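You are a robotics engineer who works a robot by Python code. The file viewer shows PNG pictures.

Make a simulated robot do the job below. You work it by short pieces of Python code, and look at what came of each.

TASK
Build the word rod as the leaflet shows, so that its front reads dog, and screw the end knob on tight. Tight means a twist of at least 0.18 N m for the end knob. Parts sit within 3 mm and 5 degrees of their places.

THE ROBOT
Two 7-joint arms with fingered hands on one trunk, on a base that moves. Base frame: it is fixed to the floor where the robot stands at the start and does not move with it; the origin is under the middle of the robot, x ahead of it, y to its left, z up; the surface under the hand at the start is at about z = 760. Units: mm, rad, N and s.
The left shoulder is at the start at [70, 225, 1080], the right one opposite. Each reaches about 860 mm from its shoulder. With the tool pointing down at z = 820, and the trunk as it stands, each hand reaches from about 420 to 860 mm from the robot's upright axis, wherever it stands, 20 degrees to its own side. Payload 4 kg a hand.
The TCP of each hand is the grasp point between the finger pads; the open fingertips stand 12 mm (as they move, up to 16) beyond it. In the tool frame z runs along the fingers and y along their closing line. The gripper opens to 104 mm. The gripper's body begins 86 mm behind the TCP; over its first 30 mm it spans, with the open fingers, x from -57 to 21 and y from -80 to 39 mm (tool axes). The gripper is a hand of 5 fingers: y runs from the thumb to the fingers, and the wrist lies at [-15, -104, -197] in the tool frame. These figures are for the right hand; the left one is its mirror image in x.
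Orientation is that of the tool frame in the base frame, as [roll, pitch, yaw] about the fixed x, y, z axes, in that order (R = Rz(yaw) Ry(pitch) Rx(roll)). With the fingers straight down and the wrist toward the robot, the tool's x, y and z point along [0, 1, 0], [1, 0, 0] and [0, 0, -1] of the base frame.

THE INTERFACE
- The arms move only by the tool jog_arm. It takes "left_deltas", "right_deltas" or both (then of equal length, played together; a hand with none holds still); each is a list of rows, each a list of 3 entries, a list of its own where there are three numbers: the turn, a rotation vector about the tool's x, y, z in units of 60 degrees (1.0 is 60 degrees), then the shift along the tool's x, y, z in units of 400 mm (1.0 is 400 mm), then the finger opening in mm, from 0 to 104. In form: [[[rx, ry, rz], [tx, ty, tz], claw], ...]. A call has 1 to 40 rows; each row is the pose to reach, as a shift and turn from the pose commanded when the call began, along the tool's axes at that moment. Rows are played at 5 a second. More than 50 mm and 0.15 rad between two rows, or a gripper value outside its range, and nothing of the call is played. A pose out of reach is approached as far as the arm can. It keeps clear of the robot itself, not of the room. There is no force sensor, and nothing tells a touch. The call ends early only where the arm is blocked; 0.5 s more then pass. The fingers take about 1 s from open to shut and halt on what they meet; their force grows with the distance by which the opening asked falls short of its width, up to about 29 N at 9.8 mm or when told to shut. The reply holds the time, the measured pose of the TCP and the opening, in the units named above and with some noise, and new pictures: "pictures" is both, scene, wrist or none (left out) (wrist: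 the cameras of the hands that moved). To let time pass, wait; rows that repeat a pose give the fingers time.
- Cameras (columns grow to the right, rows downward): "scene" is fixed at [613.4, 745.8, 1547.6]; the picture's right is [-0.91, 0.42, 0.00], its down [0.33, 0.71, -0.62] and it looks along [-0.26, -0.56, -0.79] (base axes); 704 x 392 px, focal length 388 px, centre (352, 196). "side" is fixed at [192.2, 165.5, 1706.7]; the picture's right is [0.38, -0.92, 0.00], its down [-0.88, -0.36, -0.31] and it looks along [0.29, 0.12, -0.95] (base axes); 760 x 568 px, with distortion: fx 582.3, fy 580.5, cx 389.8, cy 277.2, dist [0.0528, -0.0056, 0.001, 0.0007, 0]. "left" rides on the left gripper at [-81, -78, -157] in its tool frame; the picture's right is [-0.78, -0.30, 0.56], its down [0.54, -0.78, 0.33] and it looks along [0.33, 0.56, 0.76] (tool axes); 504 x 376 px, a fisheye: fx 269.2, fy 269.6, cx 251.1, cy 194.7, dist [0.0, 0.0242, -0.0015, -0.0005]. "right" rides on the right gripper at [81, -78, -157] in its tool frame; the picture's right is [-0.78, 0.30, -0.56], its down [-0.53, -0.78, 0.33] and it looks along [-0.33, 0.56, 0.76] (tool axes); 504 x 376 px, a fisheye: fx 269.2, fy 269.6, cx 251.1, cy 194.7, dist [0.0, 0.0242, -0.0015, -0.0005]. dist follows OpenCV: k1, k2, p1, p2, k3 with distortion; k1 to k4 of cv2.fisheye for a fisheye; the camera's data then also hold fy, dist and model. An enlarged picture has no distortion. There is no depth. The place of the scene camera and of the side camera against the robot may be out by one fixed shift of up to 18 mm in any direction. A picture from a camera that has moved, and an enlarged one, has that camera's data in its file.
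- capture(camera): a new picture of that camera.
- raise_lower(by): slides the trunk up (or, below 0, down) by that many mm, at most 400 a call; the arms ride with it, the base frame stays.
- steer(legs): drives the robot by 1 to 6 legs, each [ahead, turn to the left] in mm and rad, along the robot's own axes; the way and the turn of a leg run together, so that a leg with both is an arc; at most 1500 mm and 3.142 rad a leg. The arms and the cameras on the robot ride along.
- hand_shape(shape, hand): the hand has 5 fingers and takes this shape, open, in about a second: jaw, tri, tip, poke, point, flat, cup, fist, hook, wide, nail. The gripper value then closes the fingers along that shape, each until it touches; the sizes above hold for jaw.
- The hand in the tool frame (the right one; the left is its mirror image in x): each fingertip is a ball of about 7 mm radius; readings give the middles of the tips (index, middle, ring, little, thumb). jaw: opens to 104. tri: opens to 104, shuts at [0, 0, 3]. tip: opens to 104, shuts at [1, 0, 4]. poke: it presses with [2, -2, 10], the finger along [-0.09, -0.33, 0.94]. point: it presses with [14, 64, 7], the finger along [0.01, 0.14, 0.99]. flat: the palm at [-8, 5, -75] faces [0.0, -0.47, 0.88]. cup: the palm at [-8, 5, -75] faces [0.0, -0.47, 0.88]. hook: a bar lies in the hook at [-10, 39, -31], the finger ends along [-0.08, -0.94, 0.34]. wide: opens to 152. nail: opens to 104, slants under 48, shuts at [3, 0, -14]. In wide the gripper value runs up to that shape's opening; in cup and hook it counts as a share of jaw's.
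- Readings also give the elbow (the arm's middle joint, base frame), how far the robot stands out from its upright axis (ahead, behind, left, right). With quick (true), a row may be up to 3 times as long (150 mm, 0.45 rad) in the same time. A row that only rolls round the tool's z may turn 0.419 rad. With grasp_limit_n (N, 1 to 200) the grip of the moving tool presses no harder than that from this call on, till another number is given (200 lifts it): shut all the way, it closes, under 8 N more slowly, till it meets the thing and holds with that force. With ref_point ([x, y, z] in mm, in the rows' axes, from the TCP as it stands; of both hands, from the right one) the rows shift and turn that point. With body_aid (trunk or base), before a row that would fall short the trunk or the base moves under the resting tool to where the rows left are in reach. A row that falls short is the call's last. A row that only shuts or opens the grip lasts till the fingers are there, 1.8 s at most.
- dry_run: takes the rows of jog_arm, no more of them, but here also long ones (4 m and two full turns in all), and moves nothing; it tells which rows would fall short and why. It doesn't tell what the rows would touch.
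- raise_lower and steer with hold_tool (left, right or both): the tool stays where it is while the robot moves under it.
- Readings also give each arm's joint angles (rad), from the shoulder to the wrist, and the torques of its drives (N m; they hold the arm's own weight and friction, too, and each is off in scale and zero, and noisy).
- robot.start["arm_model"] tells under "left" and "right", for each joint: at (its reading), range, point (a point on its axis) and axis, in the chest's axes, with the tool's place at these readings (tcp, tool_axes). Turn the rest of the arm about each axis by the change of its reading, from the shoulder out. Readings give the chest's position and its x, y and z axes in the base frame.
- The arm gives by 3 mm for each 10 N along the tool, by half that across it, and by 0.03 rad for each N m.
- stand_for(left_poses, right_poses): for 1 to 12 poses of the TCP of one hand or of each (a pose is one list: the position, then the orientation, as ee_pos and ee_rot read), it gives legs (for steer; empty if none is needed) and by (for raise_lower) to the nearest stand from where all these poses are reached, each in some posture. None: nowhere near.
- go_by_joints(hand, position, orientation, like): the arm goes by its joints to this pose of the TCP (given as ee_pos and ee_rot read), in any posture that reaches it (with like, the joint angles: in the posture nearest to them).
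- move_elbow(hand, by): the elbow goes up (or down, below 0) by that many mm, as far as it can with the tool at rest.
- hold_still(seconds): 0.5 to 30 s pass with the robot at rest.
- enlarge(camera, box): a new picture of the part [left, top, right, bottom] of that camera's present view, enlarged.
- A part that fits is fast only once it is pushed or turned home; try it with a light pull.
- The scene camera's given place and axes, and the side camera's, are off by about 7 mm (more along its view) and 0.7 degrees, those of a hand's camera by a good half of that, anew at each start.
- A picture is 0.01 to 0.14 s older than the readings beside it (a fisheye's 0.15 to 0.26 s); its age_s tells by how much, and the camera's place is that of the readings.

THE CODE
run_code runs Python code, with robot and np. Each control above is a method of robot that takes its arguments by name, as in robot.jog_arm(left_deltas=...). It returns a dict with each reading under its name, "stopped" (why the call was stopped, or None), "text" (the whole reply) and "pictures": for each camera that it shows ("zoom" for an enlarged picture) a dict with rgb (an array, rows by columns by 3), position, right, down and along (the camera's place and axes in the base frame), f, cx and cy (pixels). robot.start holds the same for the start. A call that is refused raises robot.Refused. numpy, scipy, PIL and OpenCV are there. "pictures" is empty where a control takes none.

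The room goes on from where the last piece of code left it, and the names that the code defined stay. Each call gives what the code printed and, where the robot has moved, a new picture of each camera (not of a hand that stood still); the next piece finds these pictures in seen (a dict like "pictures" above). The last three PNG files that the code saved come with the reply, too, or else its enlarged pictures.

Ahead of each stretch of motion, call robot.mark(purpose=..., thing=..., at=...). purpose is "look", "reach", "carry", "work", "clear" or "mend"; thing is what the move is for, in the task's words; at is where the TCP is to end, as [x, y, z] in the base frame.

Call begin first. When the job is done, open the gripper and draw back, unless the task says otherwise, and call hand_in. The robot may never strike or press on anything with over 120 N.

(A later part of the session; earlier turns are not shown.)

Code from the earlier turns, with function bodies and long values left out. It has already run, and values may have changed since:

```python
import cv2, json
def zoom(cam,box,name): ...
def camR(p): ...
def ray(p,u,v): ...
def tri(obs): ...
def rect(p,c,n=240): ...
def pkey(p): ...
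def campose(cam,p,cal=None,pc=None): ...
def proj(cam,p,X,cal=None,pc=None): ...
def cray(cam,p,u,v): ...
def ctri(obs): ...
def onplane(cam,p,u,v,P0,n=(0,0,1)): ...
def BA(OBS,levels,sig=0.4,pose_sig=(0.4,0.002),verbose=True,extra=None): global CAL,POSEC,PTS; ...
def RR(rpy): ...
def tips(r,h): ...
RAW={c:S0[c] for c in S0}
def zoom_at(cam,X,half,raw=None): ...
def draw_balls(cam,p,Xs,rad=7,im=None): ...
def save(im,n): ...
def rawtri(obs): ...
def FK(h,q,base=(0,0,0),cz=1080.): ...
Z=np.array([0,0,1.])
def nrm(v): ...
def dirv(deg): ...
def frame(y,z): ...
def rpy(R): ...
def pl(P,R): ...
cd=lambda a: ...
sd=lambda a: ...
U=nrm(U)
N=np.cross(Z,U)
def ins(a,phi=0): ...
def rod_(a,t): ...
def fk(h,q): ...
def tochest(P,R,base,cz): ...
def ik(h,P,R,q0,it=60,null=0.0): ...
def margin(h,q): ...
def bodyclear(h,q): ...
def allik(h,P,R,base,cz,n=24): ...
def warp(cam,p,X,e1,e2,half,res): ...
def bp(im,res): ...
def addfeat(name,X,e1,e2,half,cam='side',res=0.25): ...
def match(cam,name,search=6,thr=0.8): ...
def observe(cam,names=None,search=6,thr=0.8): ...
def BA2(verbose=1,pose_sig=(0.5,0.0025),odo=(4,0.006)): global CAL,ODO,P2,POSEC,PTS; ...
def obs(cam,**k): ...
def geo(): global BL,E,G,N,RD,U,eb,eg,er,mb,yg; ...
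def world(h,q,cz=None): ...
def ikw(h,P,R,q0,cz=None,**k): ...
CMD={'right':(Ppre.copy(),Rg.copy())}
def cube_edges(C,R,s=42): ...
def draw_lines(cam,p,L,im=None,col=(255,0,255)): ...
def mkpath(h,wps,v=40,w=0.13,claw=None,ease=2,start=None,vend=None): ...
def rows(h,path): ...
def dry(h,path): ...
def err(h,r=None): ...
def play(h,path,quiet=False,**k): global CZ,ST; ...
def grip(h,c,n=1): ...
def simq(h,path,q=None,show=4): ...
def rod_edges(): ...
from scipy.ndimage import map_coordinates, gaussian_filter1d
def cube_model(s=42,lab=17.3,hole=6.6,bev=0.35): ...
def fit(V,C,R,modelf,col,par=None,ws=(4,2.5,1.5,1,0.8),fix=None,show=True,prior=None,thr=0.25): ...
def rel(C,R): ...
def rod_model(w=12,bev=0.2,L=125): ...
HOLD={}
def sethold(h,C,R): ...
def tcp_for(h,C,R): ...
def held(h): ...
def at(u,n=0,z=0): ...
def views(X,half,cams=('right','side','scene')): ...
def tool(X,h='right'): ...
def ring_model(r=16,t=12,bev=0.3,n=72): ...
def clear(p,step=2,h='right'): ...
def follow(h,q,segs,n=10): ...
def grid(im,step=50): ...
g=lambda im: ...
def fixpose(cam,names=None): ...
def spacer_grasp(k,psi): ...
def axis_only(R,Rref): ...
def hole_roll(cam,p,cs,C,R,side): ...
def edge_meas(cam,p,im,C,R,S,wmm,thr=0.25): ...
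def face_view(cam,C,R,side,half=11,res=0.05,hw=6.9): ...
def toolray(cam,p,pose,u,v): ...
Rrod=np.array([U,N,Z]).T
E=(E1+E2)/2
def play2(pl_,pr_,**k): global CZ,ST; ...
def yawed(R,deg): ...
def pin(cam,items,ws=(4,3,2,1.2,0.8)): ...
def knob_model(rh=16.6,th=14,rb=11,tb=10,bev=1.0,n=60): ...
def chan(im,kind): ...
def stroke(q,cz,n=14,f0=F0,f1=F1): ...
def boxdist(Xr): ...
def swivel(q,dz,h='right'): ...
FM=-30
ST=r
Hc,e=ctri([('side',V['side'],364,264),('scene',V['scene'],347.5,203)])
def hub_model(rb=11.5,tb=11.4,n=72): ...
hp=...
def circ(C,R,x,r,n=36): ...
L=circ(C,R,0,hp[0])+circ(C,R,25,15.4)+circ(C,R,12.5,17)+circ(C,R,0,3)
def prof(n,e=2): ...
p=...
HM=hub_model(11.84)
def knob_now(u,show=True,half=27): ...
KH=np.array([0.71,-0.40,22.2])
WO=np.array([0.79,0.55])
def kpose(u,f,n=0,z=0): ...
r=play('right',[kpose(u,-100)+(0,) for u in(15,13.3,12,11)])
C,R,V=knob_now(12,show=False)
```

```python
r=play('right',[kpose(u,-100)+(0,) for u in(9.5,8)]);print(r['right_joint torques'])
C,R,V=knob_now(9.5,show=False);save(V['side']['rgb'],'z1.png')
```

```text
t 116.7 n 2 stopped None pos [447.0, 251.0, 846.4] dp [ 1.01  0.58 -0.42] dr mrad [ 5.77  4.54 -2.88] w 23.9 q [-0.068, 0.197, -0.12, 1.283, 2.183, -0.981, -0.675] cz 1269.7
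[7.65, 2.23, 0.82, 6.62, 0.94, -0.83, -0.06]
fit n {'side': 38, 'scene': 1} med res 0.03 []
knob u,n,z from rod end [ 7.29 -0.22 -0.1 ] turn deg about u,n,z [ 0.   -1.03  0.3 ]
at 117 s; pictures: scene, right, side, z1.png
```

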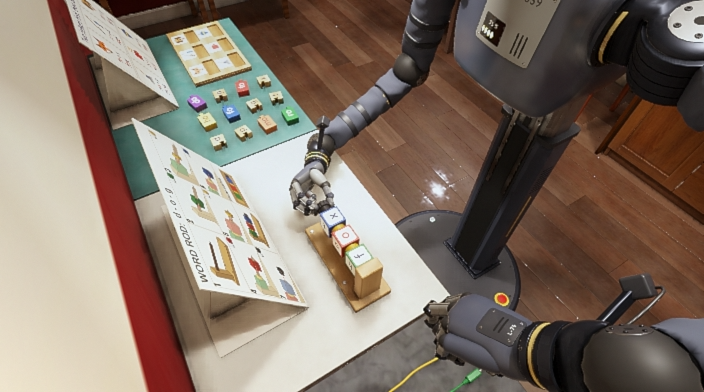

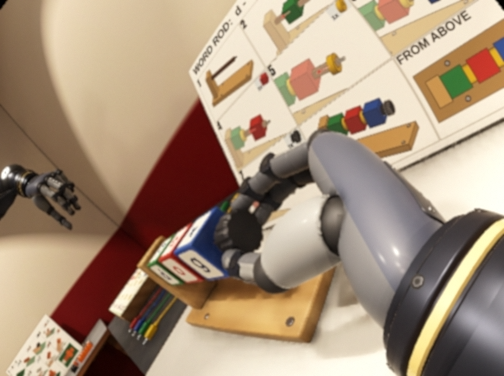

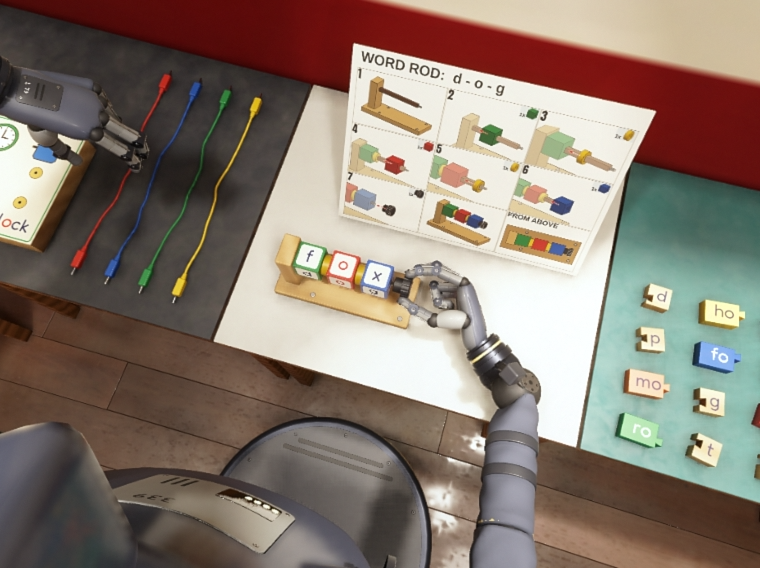

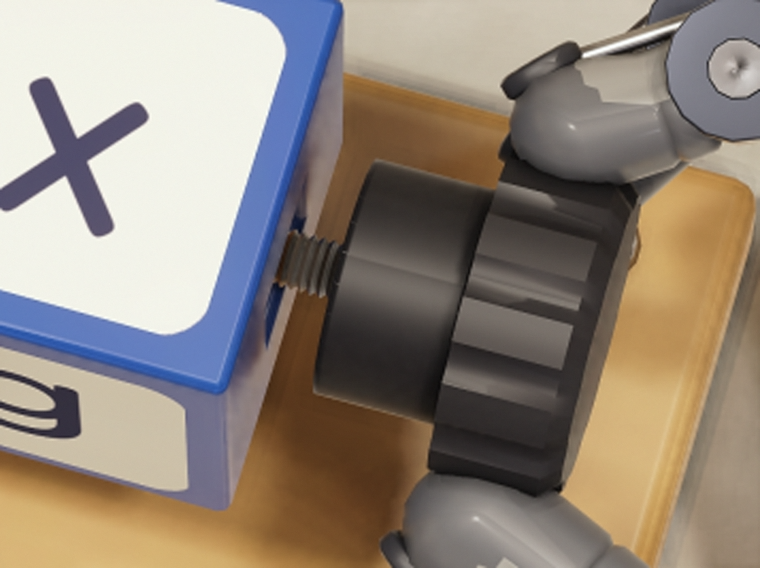

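```python
r=play('right',[kpose(u,-100)+(0,) for u in(6.5,5,3.5)]);print(r['right_joint torques'])
C,R,V=knob_now(5,show=False);save(V['side']['rgb'],'z1.png')
```

```text
t 117.7 n 3 stopped None pos [447.3, 253.1, 846.1] dp [ 1.83 -1.79 -0.72] dr mrad [ 2.02 -1.03 -0.26] w 23.6 q [-0.065, 0.194, -0.124, 1.279, 2.178, -0.983, -0.679] cz 1269.6
[6.73, 0.57, 0.31, 7.61, 0.88, -1.01, 0.1]
fit n {'side': 41, 'scene': 1} med res 0.01 []
knob u,n,z from rod end [3.18 0.15 0.02] turn deg about u,n,z [ 0.    5.22 -0.13]
at 118 s; pictures: scene, side, z1.png
```

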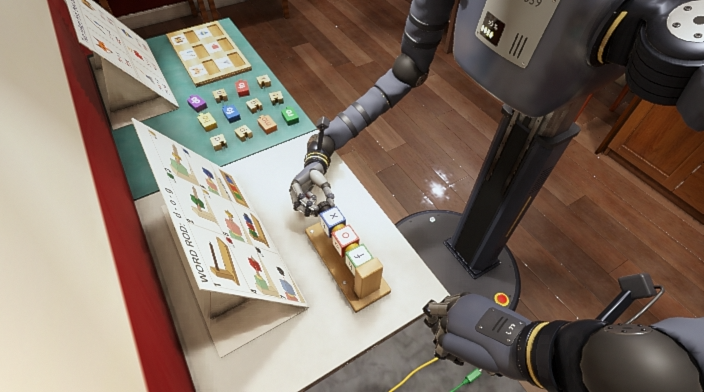

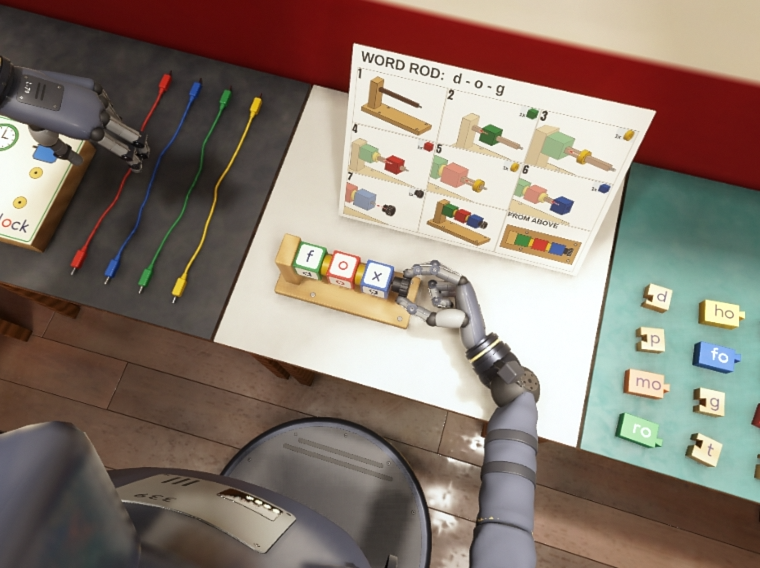

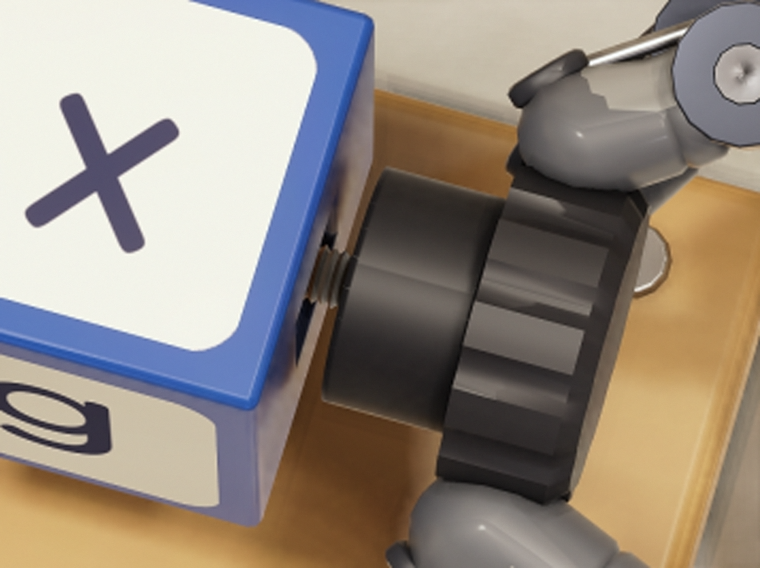

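```python
def knob_u(u0,name=None):
    p=robot.enlarge(camera='side',box=[372,262,432,307])['pictures']['zoom'];im=chan(p['rgb'],'knob');u=u0
    S=[s for s in HM if s[3]=='rim']
    for w in(2.0,1.0,0.6):
        M=edge_meas('side',p,im,at(u),Rrod,S,w);d=[]
        for si,q,nn,pm in M:
            X=at(u)+Rrod@S[si][0];a=proj('side',p,np.array([X,X+U]));k=(a[1]-a[0])@nn
            if abs(k)>0.8*pm: d.append((q-a[0])@nn/k)
        if d: u+=np.median(d)
    if name: save(p['rgb'],name)
    return round(float(u),2),len(d)
print('before',knob_u(5.3,'z1.png'))
def turn(f0,f1,u0,u1,claw,step=0.21,e=2,**k):
    n=int(np.ceil(np.radians(abs(f1-f0))/step))+e
    return play('right',[kpose(u0+(u1-u0)*s,f0+(f1-f0)*s)+(claw,) for s in prof(n,e)],**k)
print(robot.dry_run(right_deltas=rows('right',[kpose(3.3,f)+(0,) for f in np.linspace(-90,55,14)]))['text'][:80])
r=turn(-100,55,3.5,3.0,0);print(r['right_joint torques'],r['right_fingertips'])
print('after',knob_u(4.8,'z2.png'))
```

```text
before (3.96, 24)
every row is in reach
right fingertips at the last pose, as now bent (base frame
t 121.1 n 15 stopped None pos [443.5, 252.7, 848.3] dp [-0.67 -2.54  0.5 ] dr mrad [-3.2   1.71  5.04] w 22.9 q [0.677, 0.527, -1.058, 1.042, 2.114, -1.552, 2.241] cz 1270.3
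[14.04, 2.61, 4.16, 3.3, 0.78, 0.06, 0.18] [[9.4, 18.4, 4.3], [-8.2, 17.1, 4.5], [-24.7, -4.4, -66.1], [-36.6, -6.1, -70.6], [-1.2, -22.1, 3.1]]
after (3.96, 25)
at 121 s; pictures: scene, right, side, z1.png, z2.png
```

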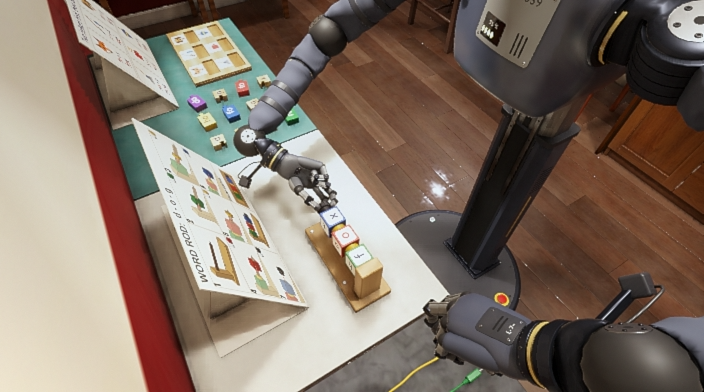

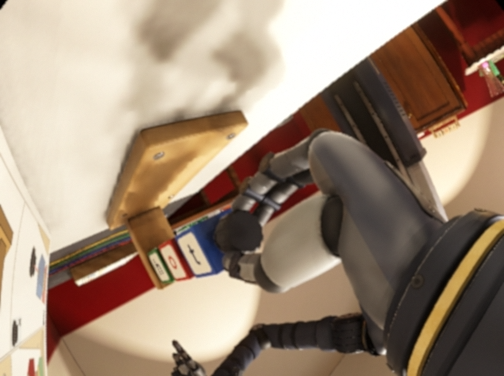

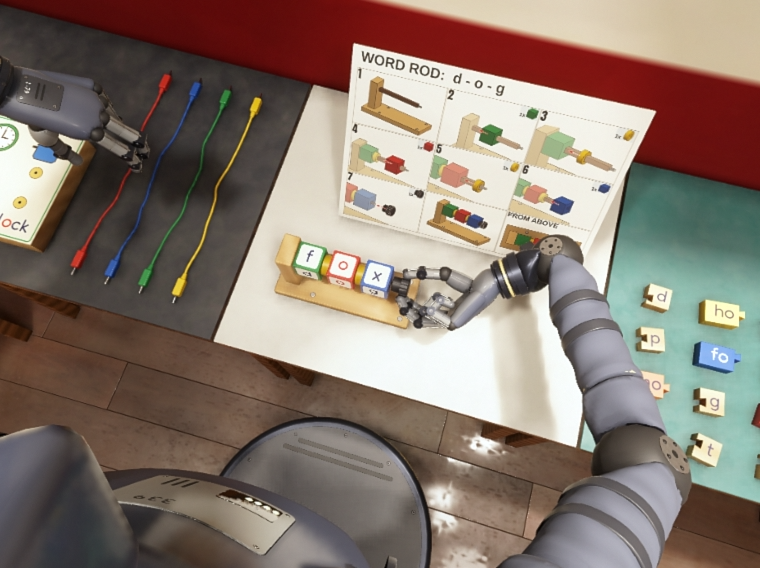

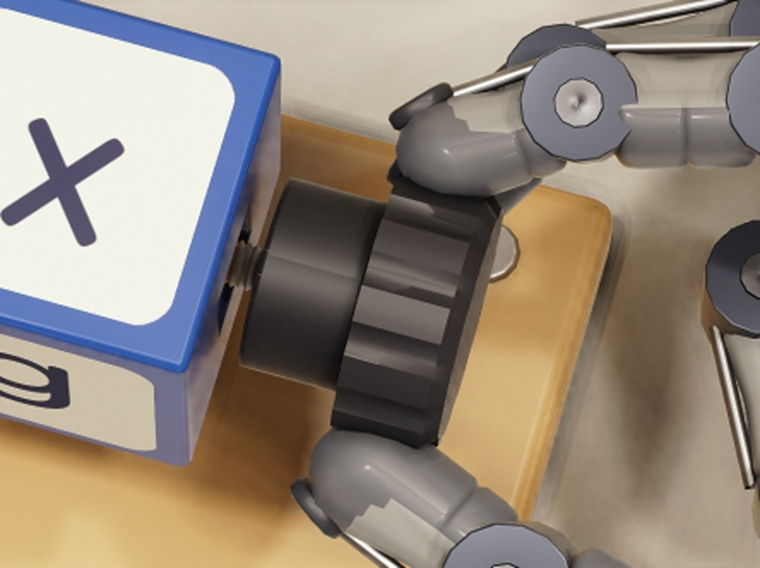

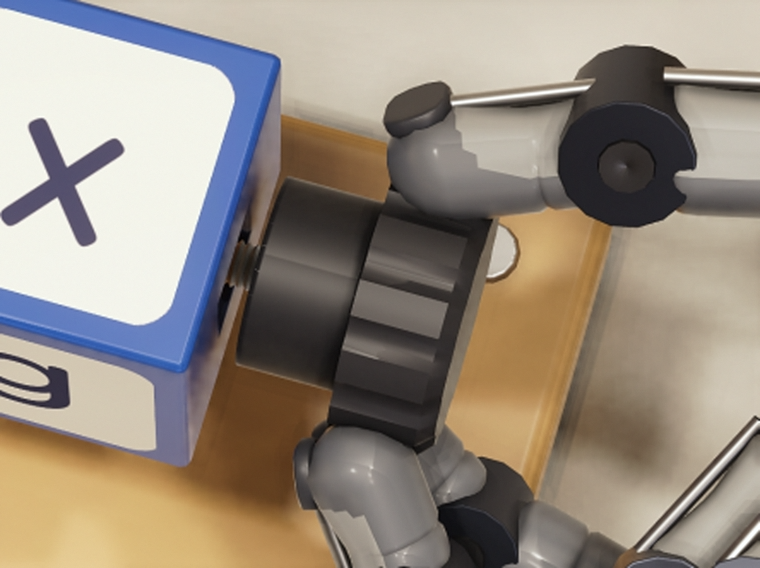

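```python
def strip():
    p=robot.enlarge(camera='side',box=[372,262,432,307])['pictures']['zoom']
    w,_=warp('side',p,at(8,0,0),U,-N,20,0.05);return p,w
def hub_u(w):
    """place of the hub's end face from the step between hub and head, on both flanks"""
    im=chan(w,'knob');n=w.shape[0]//2;out=[]
    for sg in(-1,1):
        rows_=[int(n-sg*k/0.05) for k in np.arange(12.8,14.6,0.1)];pr=im[rows_].mean(0);gr=gaussian_filter1d(pr,3,order=1);us=8+(np.arange(len(pr))-n)*0.05
        m=(us>11)&(us<20);out.append(round(float(us[m][gr[m].argmax()]-12),2))
    return out
UK=4.9
def cycle(uk,du=0.43,f1=55,force=12,**k):
    P,R=CMD['right'];n=9
    p=[(P,R,46)]+[kpose(uk,FCUR+(-100-FCUR)*s)+(46,) for s in prof(n,1)]
    p+=[p[-1][:2]+(0,)]
    n=int(np.ceil(np.radians(f1+100)/0.23))+2
    p+=[kpose(uk-du*s,-100+(f1+100)*s)+(0,) for s in prof(n,2)]
    return play('right',p,grasp_limit_n=force,**k)
FCUR=55
p_,w=strip();print('u',hub_u(w));W=[w]
for i in range(2):
    r=cycle(UK);UK-=0.43;p_,w=strip();W.append(w);print('u',hub_u(w),r['right_joint torques'],r['right_fingertips'])
save(np.clip(np.hstack([x[::2,::2] for x in W]),0,255).astype(np.uint8),'z1.png')
```

```text
u [5.35, 4.75]
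t 128.4 n 25 stopped None pos [444.6, 254.5, 848.3] dp [0.26 0.72 0.5 ] dr mrad [-7.11 -4.76  2.57] w 24.6 q [0.668, 0.522, -1.035, 1.04, 2.091, -1.559, 2.241] cz 1271.1
u [4.9, 4.35] [14.51, 4.25, 3.52, 2.56, 0.39, -0.14, 0.39] [[7.9, 19.2, 3.5], [-9.0, 17.7, 4.4], [-25.1, -4.0, -65.0], [-37.4, -5.2, -71.2], [-1.2, -22.1, 3.1]]
t 135.8 n 25 stopped None pos [444.7, 254.4, 848.5] dp [0.41 0.19 0.7 ] dr mrad [-5.61 -2.57 -0.87] w 25.1 q [0.67, 0.527, -1.045, 1.049, 2.103, -1.548, 2.244] cz 1270.2
u [4.45, 3.95] [14.25, 5.69, 4.53, 3.2, 0.59, -0.41, 0.34] [[8.4, 19.2, 3.3], [-9.0, 17.7, 4.4], [-25.1, -4.0, -65.0], [-37.2, -5.6, -70.2], [-1.2, -22.1, 3.1]]
at 136 s; pictures: scene, side, z1.png
```

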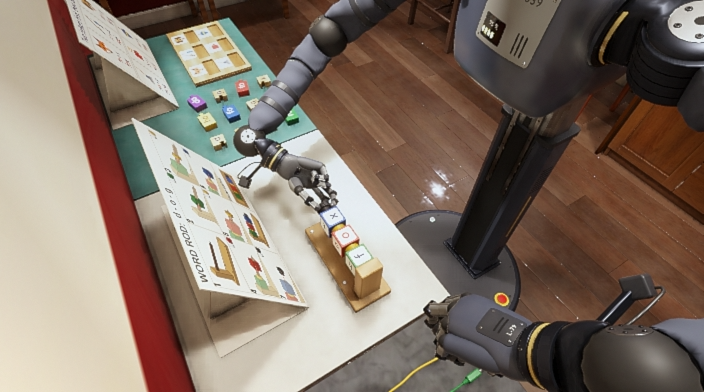

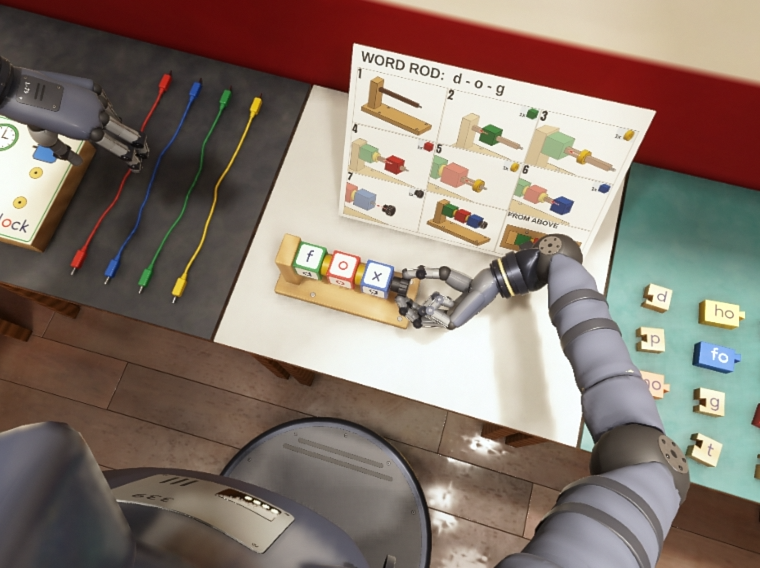

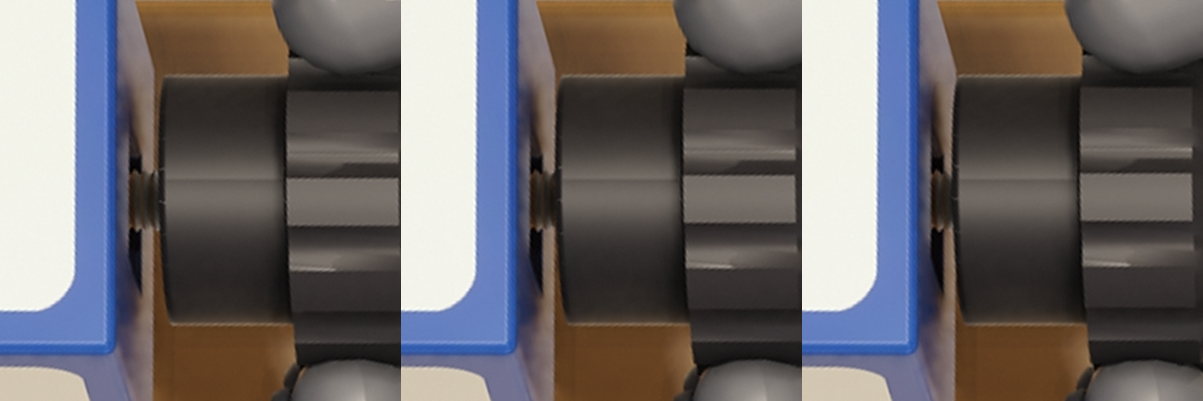

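```python
last=np.mean(hub_u(W[-1]));TQ=[]
for i in range(5):
    r=cycle(UK);p_,w=strip();W.append(w);un=np.mean(hub_u(w));TQ.append(r['right_joint torques']);print('u',hub_u(w),'advance %.2f'%(last-un),r['right_joint torques'])
    adv=last-un;last=un;UK-=max(0,min(adv,0.5))
    if adv<0.33 or r['stopped']: break
save(np.clip(np.hstack([x[::2,::2] for x in W[-3:]]),0,255).astype(np.uint8),'z1.png');print(UK)
```

```text
t 143.2 n 25 stopped None pos [444.9, 254.5, 848.5] dp [ 0.66 -0.14  0.7 ] dr mrad [-5.69  3.45  1.32] w 25.3 q [0.672, 0.522, -1.042, 1.04, 2.103, -1.555, 2.244] cz 1270.1
u [4.05, 3.5] advance 0.43 [13.69, 4.35, 3.33, 2.49, 0.35, -0.55, 0.36]
t 150.9 n 25 stopped None pos [442.9, 255.0, 849.2] dp [-1.29 -0.06  1.4 ] dr mrad [-8.36 -3.88  2.22] w 24.5 q [0.672, 0.52, -1.042, 1.04, 2.098, -1.552, 2.243] cz 1270.6
u [3.6, 3.05] advance 0.45 [14.09, 6.35, 3.79, 2.46, 0.36, -0.35, 0.3]
t 158.4 n 25 stopped None pos [442.7, 254.9, 849.6] dp [-1.44 -0.61  1.8 ] dr mrad [-1.04  2.97 -0.24] w 24.4 q [0.681, 0.529, -1.066, 1.045, 2.124, -1.541, 2.239] cz 1269.9
u [3.15, 2.65] advance 0.43 [14.13, 4.12, 3.63, 3.8, 0.81, -0.72, 0.2]
t 165.8 n 25 stopped None pos [442.6, 255.3, 849.4] dp [-1.49 -0.63  1.6 ] dr mrad [-3.09  0.72  1.04] w 23.1 q [0.679, 0.525, -1.061, 1.042, 2.119, -1.543, 2.241] cz 1269.4
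u [2.7, 2.2] advance 0.45 [14.59, 3.33, 4.45, 3.67, 1.11, -0.65, 0.08]
t 173.8 n 25 stopped None pos [443.3, 256.3, 849.3] dp [-0.74 -0.08  1.5 ] dr mrad [-0.03  4.09  2.12] w 25.3 q [0.67, 0.52, -1.044, 1.038, 2.107, -1.553, 2.243] cz 1269.4
u [2.3, 1.75] advance 0.43 [14.96, 3.1, 4.35, 3.08, 0.99, -0.19, 0.27]
1.8650000000000007
at 174 s; pictures: scene, side, z1.png
```

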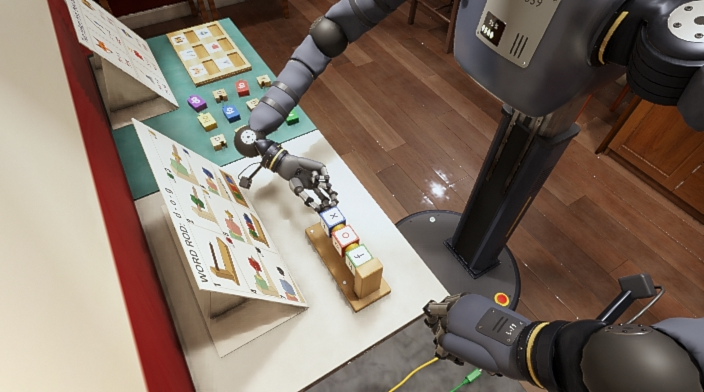

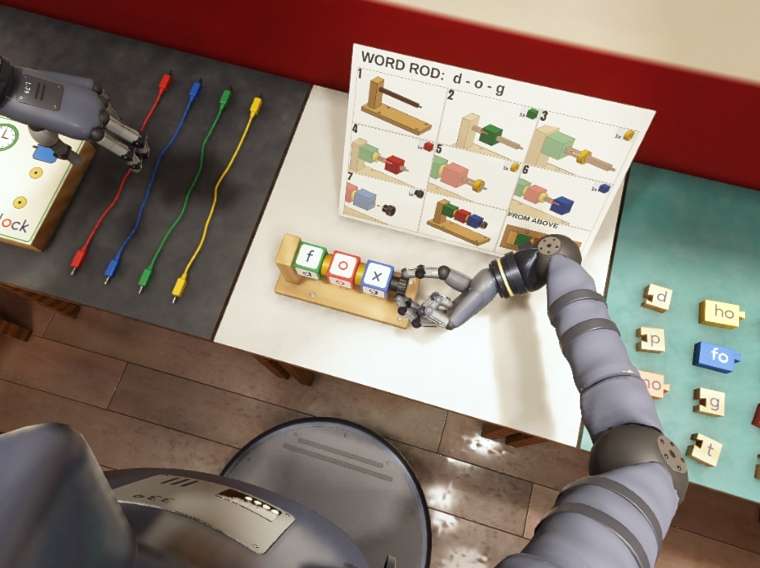

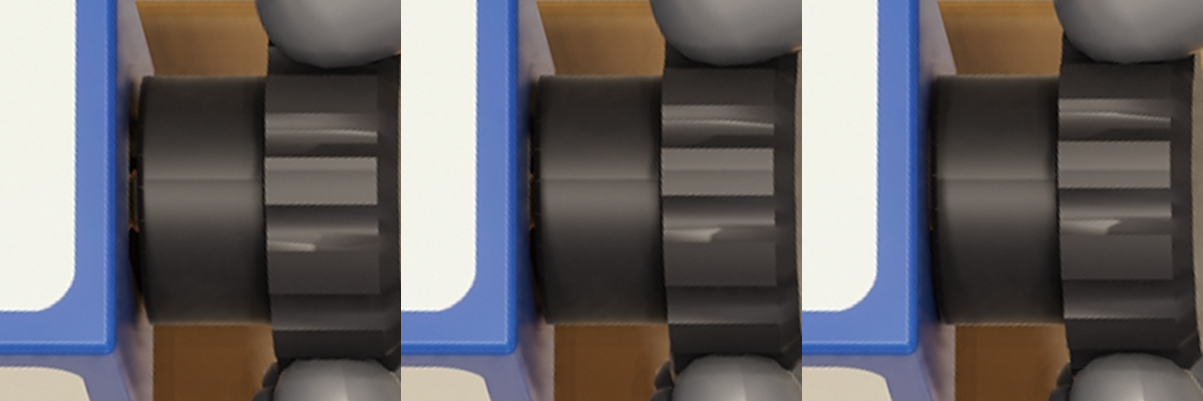

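```python
def flute(p,u):
    th=np.radians(np.arange(-58,22,0.5));us=np.arange(14.5,22,0.25)
    X=at(u)+us[:,None,None]*U+16.7*(np.cos(th)[:,None]*Z+np.sin(th)[:,None]*N)[None]
    uv=(proj('side',p,X)-0.5).astype(np.float32);return np.log(cv2.remap(p['rgb'].astype(np.float32).mean(2),uv[...,0],uv[...,1],cv2.INTER_LINEAR)+5).mean(0)
def phase(pr):
    d=np.abs(gaussian_filter1d(pr,1.5,order=1));th=np.arange(-58,22,0.5);w=np.hanning(len(d))
    f=pr-gaussian_filter1d(pr,25);return (np.degrees(np.angle(np.sum(f*w*np.exp(1j*np.radians(th*12)))))/12)%30
def hub_fine(w):
    im=np.log(w.mean(2)+5);n=w.shape[0]//2;out=[]
    for sg in(-1,1):
        pr=im[[int(n-sg*k/0.05) for k in np.arange(12.6,14.0,0.05)]].mean(0);gr=-gaussian_filter1d(pr,3,order=1);us=8+(np.arange(len(pr))-n)*0.05
        i=np.where((us>12.5)&(us<15.5),gr,-9).argmax();a,b,c=gr[i-1:i+2];out.append(us[i]+0.025*(a-c)/(a-2*b+c)-12)
    return np.mean(out)
def report(tag):
    p_,w=strip();W.append(w);u=hub_fine(w)
    print(tag,'u %.3f flute %.1f'%(u,phase(flute(p_,u))),'tq',ST['right_joint torques'],'tips',[ST['right_fingertips'][i] for i in(0,1,4)]);return u
report('now')
r=cycle(UK,du=0.25,f1=-10,force=15);FCUR=-10;report('+90')
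r=turn(-10,22,UK-0.25,UK-0.34,0,e=1);FCUR=22;report('+122')
save(np.clip(np.hstack([x[::2,::2] for x in W[-3:]]),0,255).astype(np.uint8),'z1.png')
```

```text
now u 2.078 flute 28.1 tq [14.96, 3.1, 4.35, 3.08, 0.99, -0.19, 0.27] tips [[8.7, 19.2, 4.0], [-9.5, 18.2, 3.1], [0.2, -22.5, 3.2]]
t 180.2 n 20 stopped None pos [443.4, 257.4, 847.5] dp [-0.71  0.77  0.57] dr mrad [-3.94 -1.93 -1.96] w 26.2 q [0.393, 0.766, -0.939, 1.607, 1.716, -0.768, 1.644] cz 1269.8
+90 u 1.613 flute 28.6 tq [11.06, 6.55, 5.81, 3.55, 0.53, 0.19, 0.1] tips [[8.8, 20.2, 4.0], [-10.0, 17.8, 3.5], [-2.2, -20.8, 2.6]]
t 181.6 n 4 stopped None pos [443.1, 256.8, 848.1] dp [-0.83  0.1   0.76] dr mrad [ 0.38  3.09 -1.53] w 26.3 q [0.553, 0.675, -0.995, 1.395, 1.902, -1.168, 1.97] cz 1269.8
+122 u 2.031 flute 17.1 tq [12.9, 5.41, 5.68, 3.68, 0.94, -0.09, 0.16] tips [[8.8, 20.2, 4.0], [-10.0, 17.8, 3.5], [-2.2, -20.8, 2.6]]
at 182 s; pictures: scene, right, side, z1.png
```

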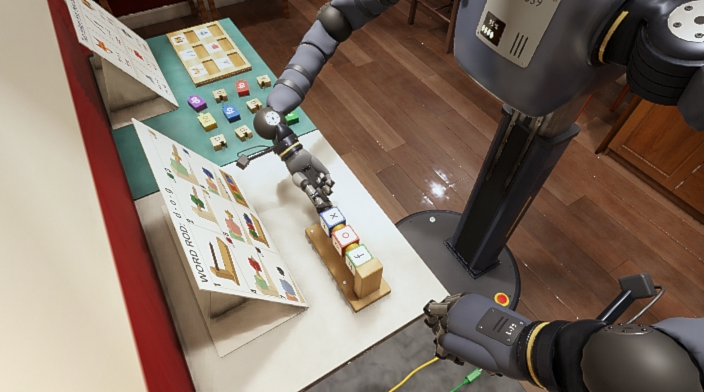

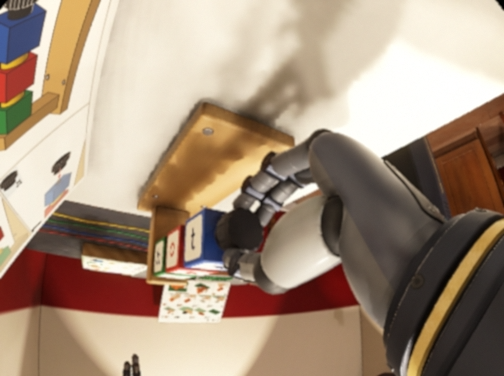

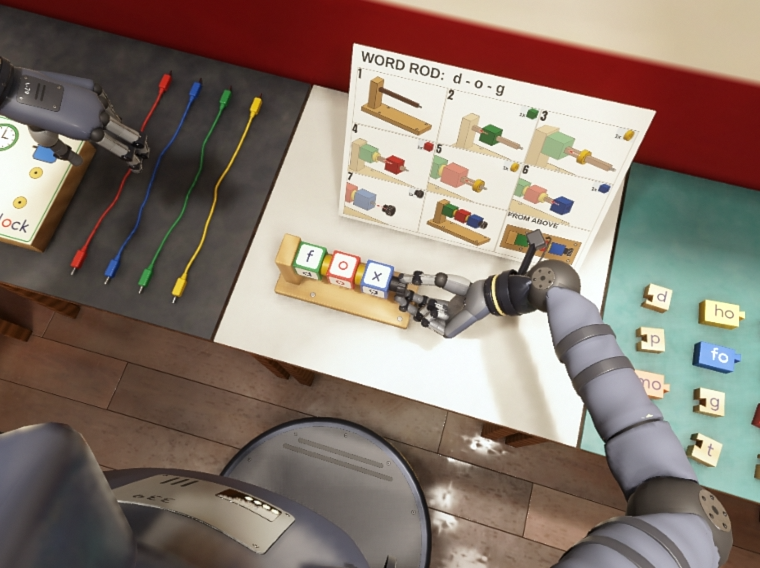

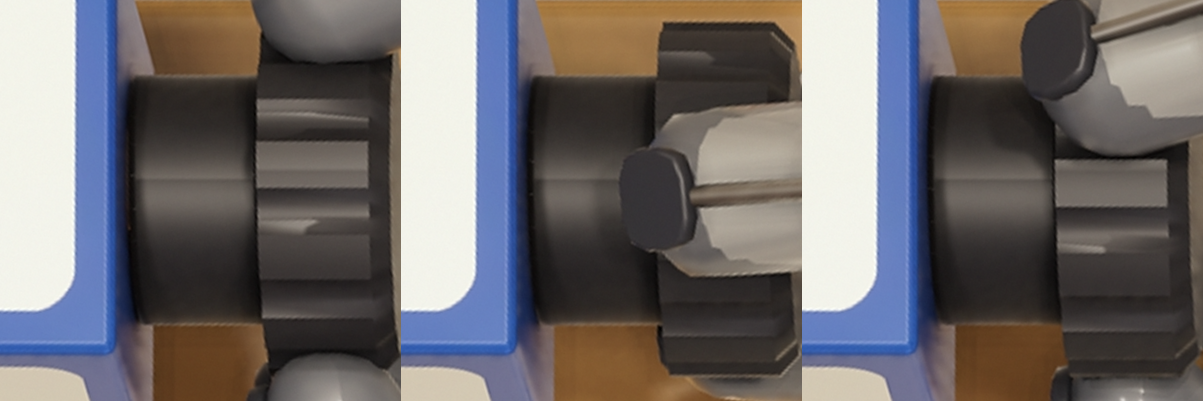

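```python
def handview():
    RAW['right']=robot.capture(camera='right')['pictures']['right']
    p=robot.enlarge(camera='right',box=[200,188,284,272])['pictures']['zoom'];return g(p['rgb'])
H0=handview()
r=turn(22,55,UK-0.34,UK-0.43,0,e=1);FCUR=55;report('+155')
H1=handview();save(np.hstack([grid(H0),grid(H1)]),'z2.png')
save(np.clip(np.hstack([x[::2,::2] for x in (W[-4],W[-2],W[-1])]),0,255).astype(np.uint8),'z1.png')
```

```text
t 182.8 n 4 stopped None pos [443.4, 257.0, 848.6] dp [-0.59  0.2   0.8 ] dr mrad [-2.29 -1.2  -0.78] w 26.8 q [0.681, 0.529, -1.07, 1.052, 2.124, -1.532, 2.243] cz 1268.9
+155 u 1.689 flute 23.3 tq [14.68, 3.73, 4.53, 3.49, 0.75, -0.4, 0.14] tips [[8.8, 20.2, 4.0], [-10.0, 17.8, 3.5], [-2.2, -20.8, 2.6]]
at 183 s; pictures: scene, right, side, z2.png, z1.png
```

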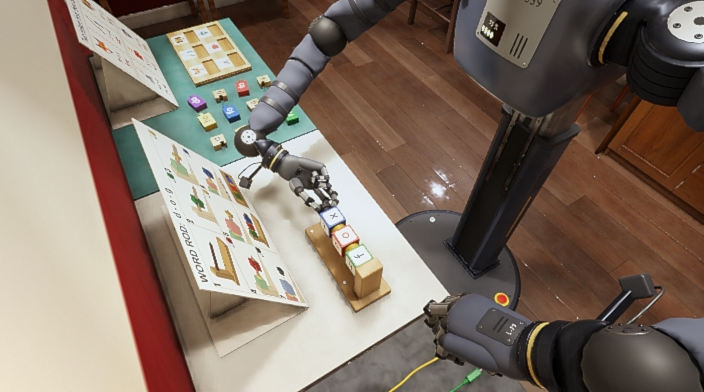

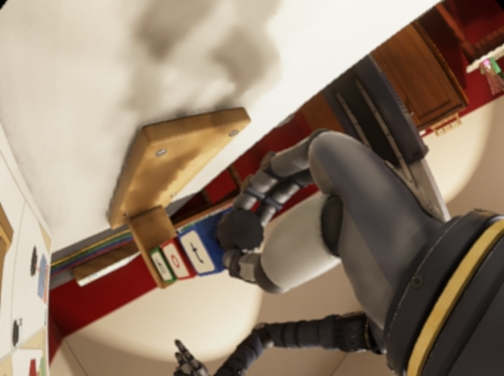

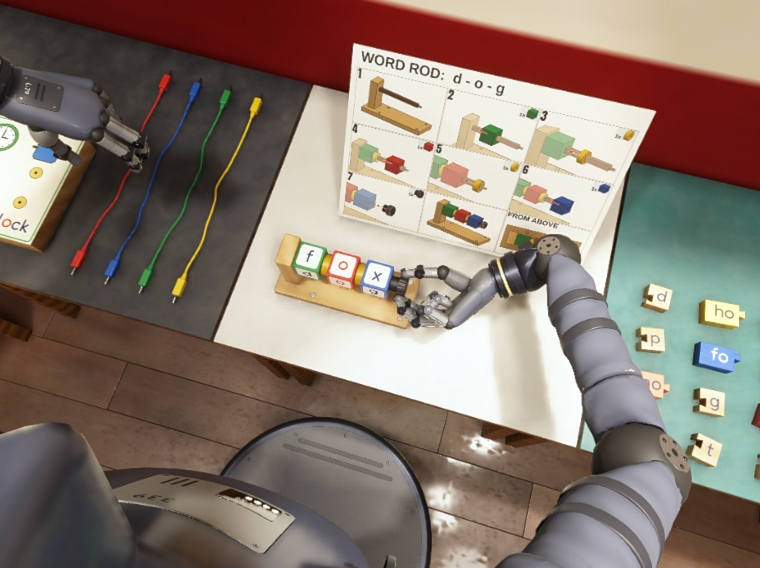

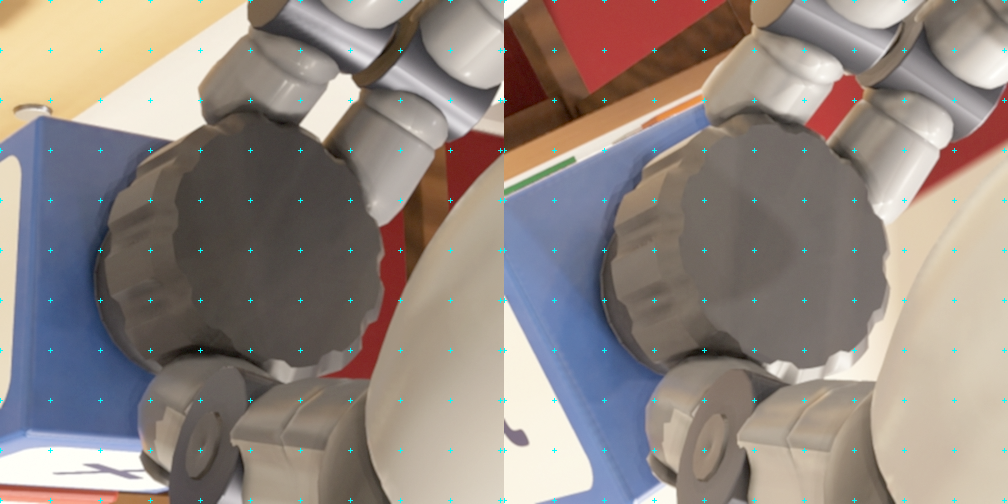

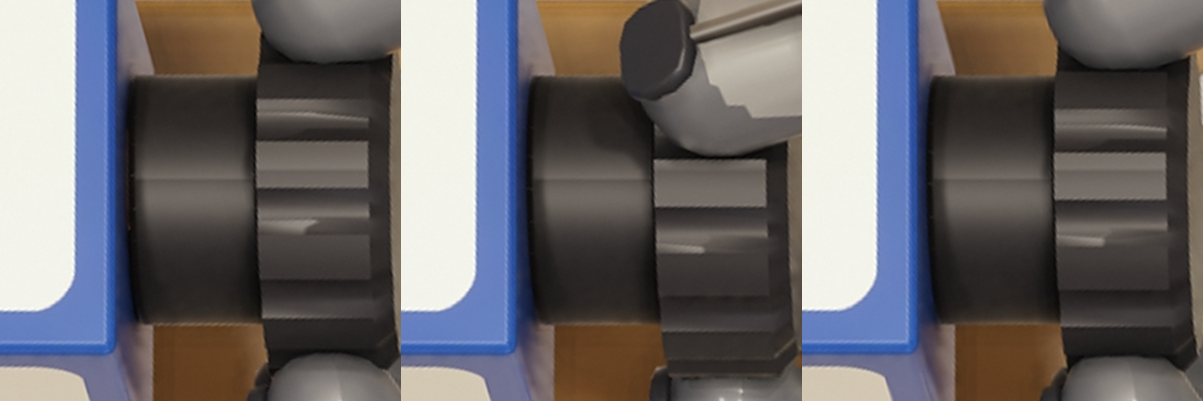

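```python
UK=1.5
P,R=CMD['right']
p=[(P,R,46)]+[kpose(UK,FCUR+(-100-FCUR)*s)+(46,) for s in prof(9,1)];p+=[p[-1][:2]+(0,)]
r=play('right',p,grasp_limit_n=15);FCUR=-100;report('regrip');H0=handview()
r=turn(-100,-65,UK,UK-0.05,0,e=1);FCUR=-65;report('+35');H1=handview()
save(np.hstack([grid(H0),grid(H1)]),'z2.png')
save(np.clip(np.hstack([x[::2,::2] for x in W[-3:]]),0,255).astype(np.uint8),'z1.png')
```

```text
t 188.0 n 11 stopped None pos [445.1, 256.7, 847.4] dp [-0.14 -0.18  0.58] dr mrad [ 3.55  3.21 -1.09] w 26.4 q [-0.07, 0.19, -0.131, 1.285, 2.182, -0.97, -0.681] cz 1270.5
regrip u 1.681 flute 23.7 tq [7.37, 2.06, 1.15, 6.97, 1.02, -0.72, -0.04] tips [[8.7, 19.6, 4.2], [-9.8, 19.0, 3.5], [0.0, -21.2, 3.6]]
t 189.3 n 4 stopped None pos [444.7, 257.0, 847.5] dp [-0.08  0.13  0.86] dr mrad [ 2.49 -0.26 -3.97] w 26.6 q [-0.045, 0.51, -0.466, 1.564, 1.965, -0.541, 0.26] cz 1270.0
+35 u 0.837 flute 28.3 tq [7.45, 5.66, 2.79, 5.72, 0.31, -0.08, 0.08] tips [[8.6, 19.4, 3.3], [-8.9, 18.6, 3.2], [-1.4, -21.1, 2.7]]
at 189 s; pictures: scene, right, side, z2.png, z1.png
```

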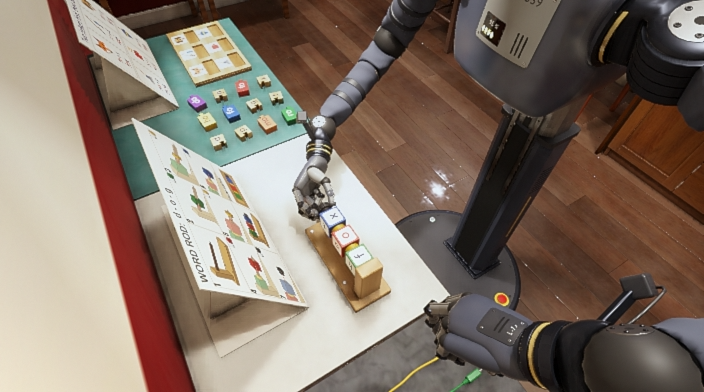

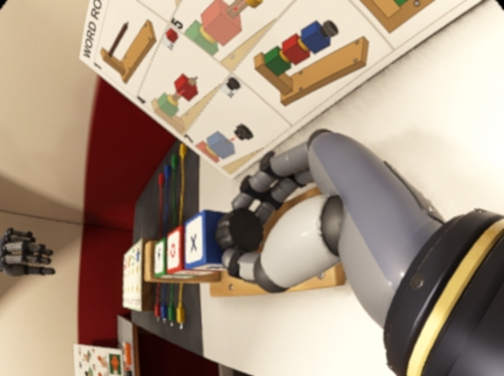

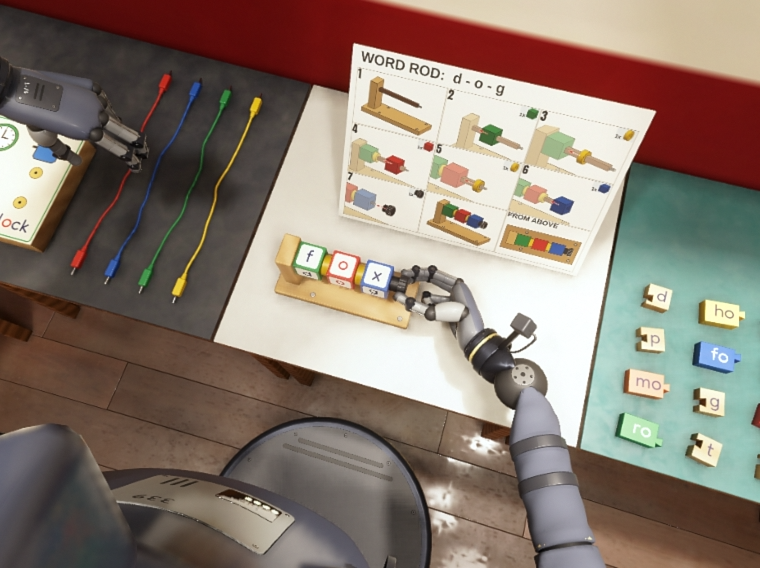

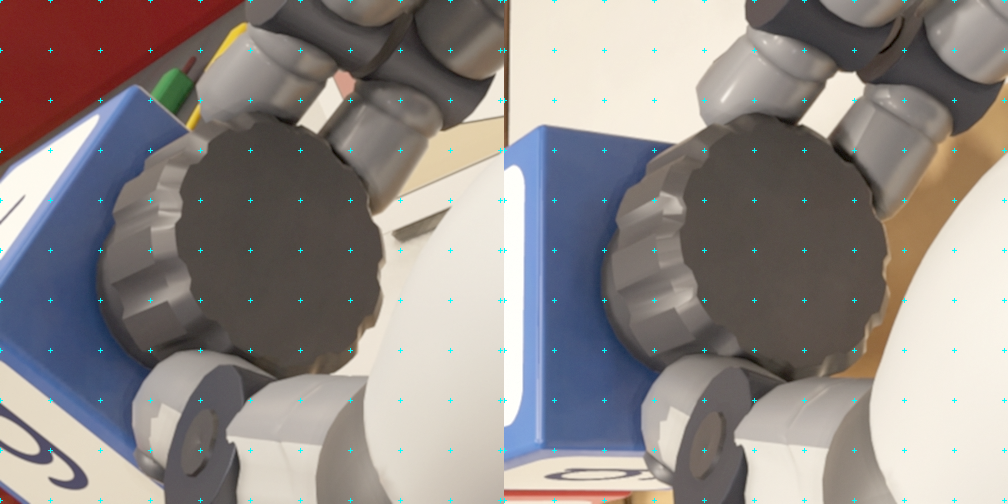

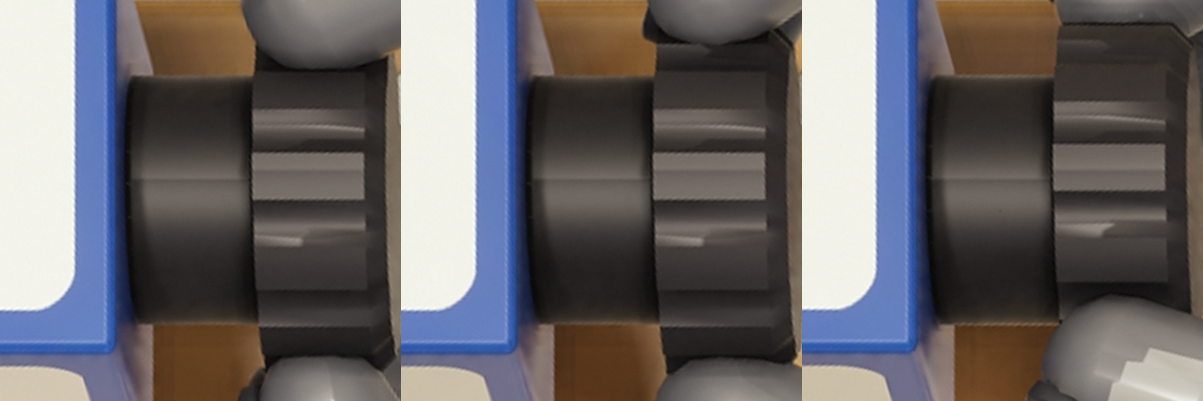

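```python
H0=H1
r=turn(-65,-20,UK-0.05,UK-0.12,0,e=1);FCUR=-20;report('+80');H1=handview()
save(np.hstack([grid(H0),grid(H1)]),'z2.png')
save(np.clip(np.hstack([x[::2,::2] for x in W[-3:]]),0,255).astype(np.uint8),'z1.png')
```

```text
t 190.7 n 5 stopped None pos [443.9, 257.9, 848.7] dp [-0.29  1.02  1.87] dr mrad [-2.06 -0.18  1.02] w 26.2 q [0.342, 0.775, -0.925, 1.635, 1.702, -0.646, 1.492] cz 1270.3
+80 u 1.485 flute 14.3 tq [10.21, 6.28, 4.3, 3.74, 0.38, -0.08, 0.02] tips [[8.6, 19.4, 3.3], [-8.9, 18.6, 3.2], [-1.4, -21.1, 2.7]]
at 191 s; pictures: scene, right, side, z2.png, z1.png
```

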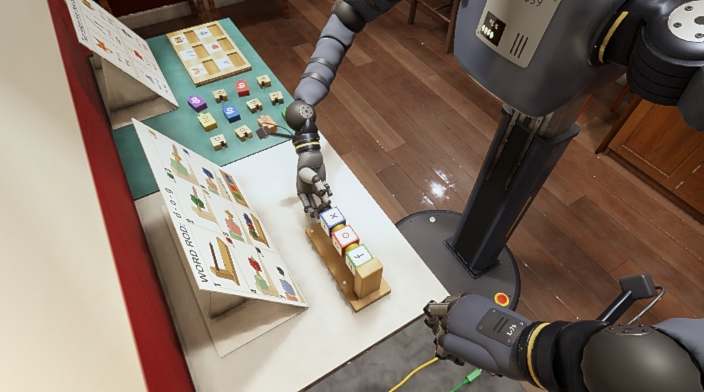

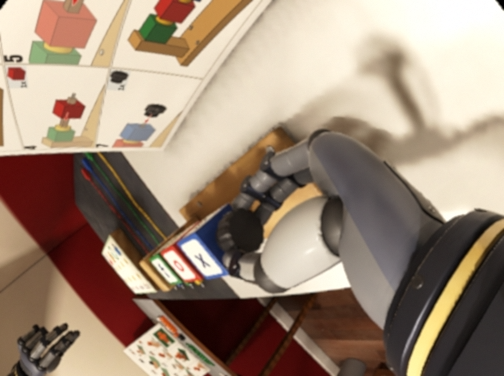

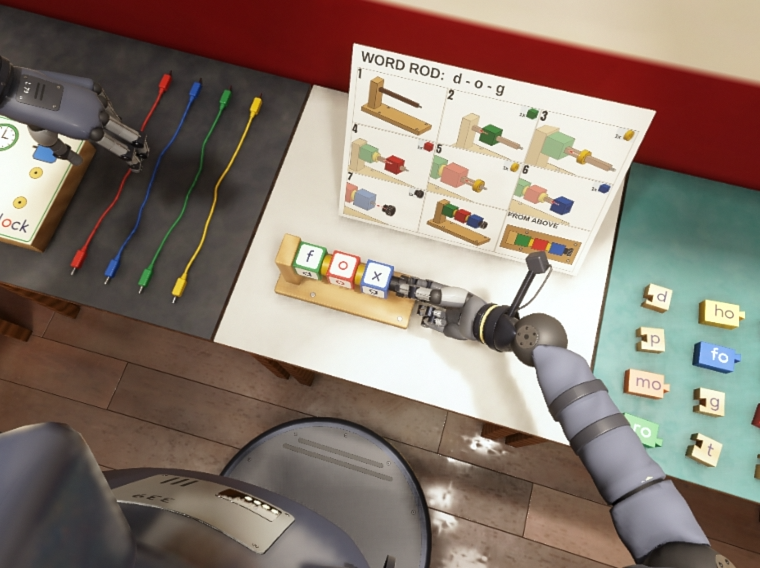

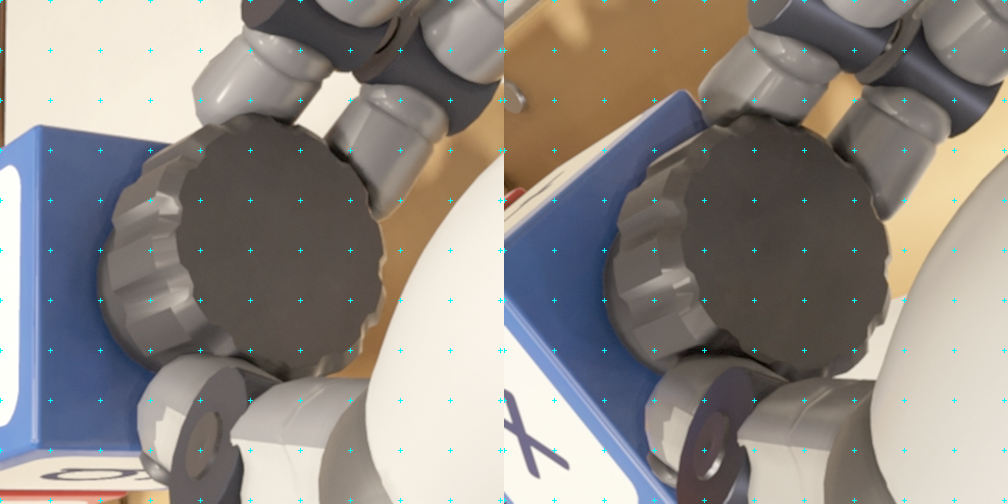

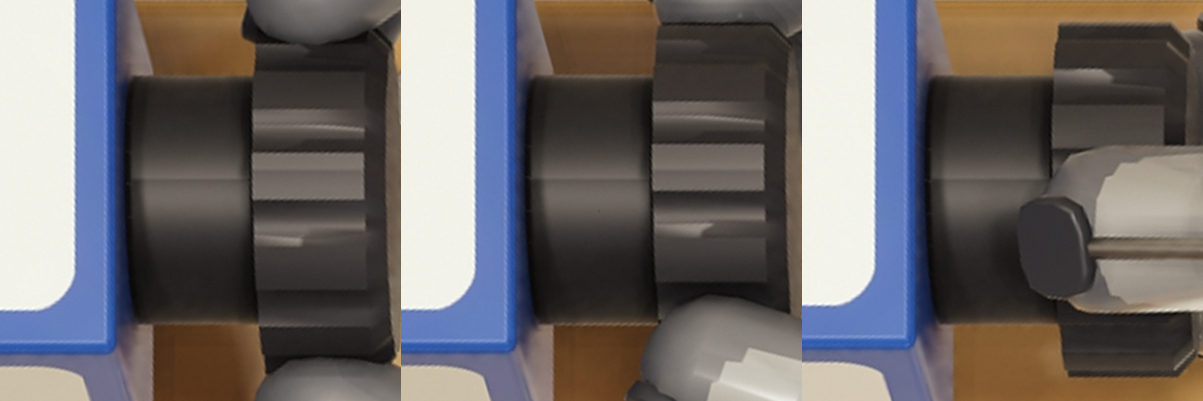

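```python
H0=H1
r=turn(-20,20,UK-0.12,UK-0.2,0,e=1);FCUR=20;report('+120');H1=handview()
save(np.hstack([grid(H0),grid(H1)]),'z2.png')
save(np.clip(np.hstack([x[::2,::2] for x in W[-3:]]),0,255).astype(np.uint8),'z1.png')
```

```text
t 192.0 n 5 stopped None pos [443.8, 257.5, 849.1] dp [-0.1   0.58  1.78] dr mrad [-2.16  0.69 -1.47] w 25.2 q [0.552, 0.688, -1.005, 1.414, 1.895, -1.133, 1.951] cz 1270.3
+120 u 1.844 flute 14.3 tq [12.03, 6.25, 4.06, 3.01, 0.4, -0.74, 0.35] tips [[8.6, 19.4, 3.3], [-8.9, 18.6, 3.2], [-1.4, -21.1, 2.7]]
at 192 s; pictures: scene, right, side, z2.png, z1.png
```

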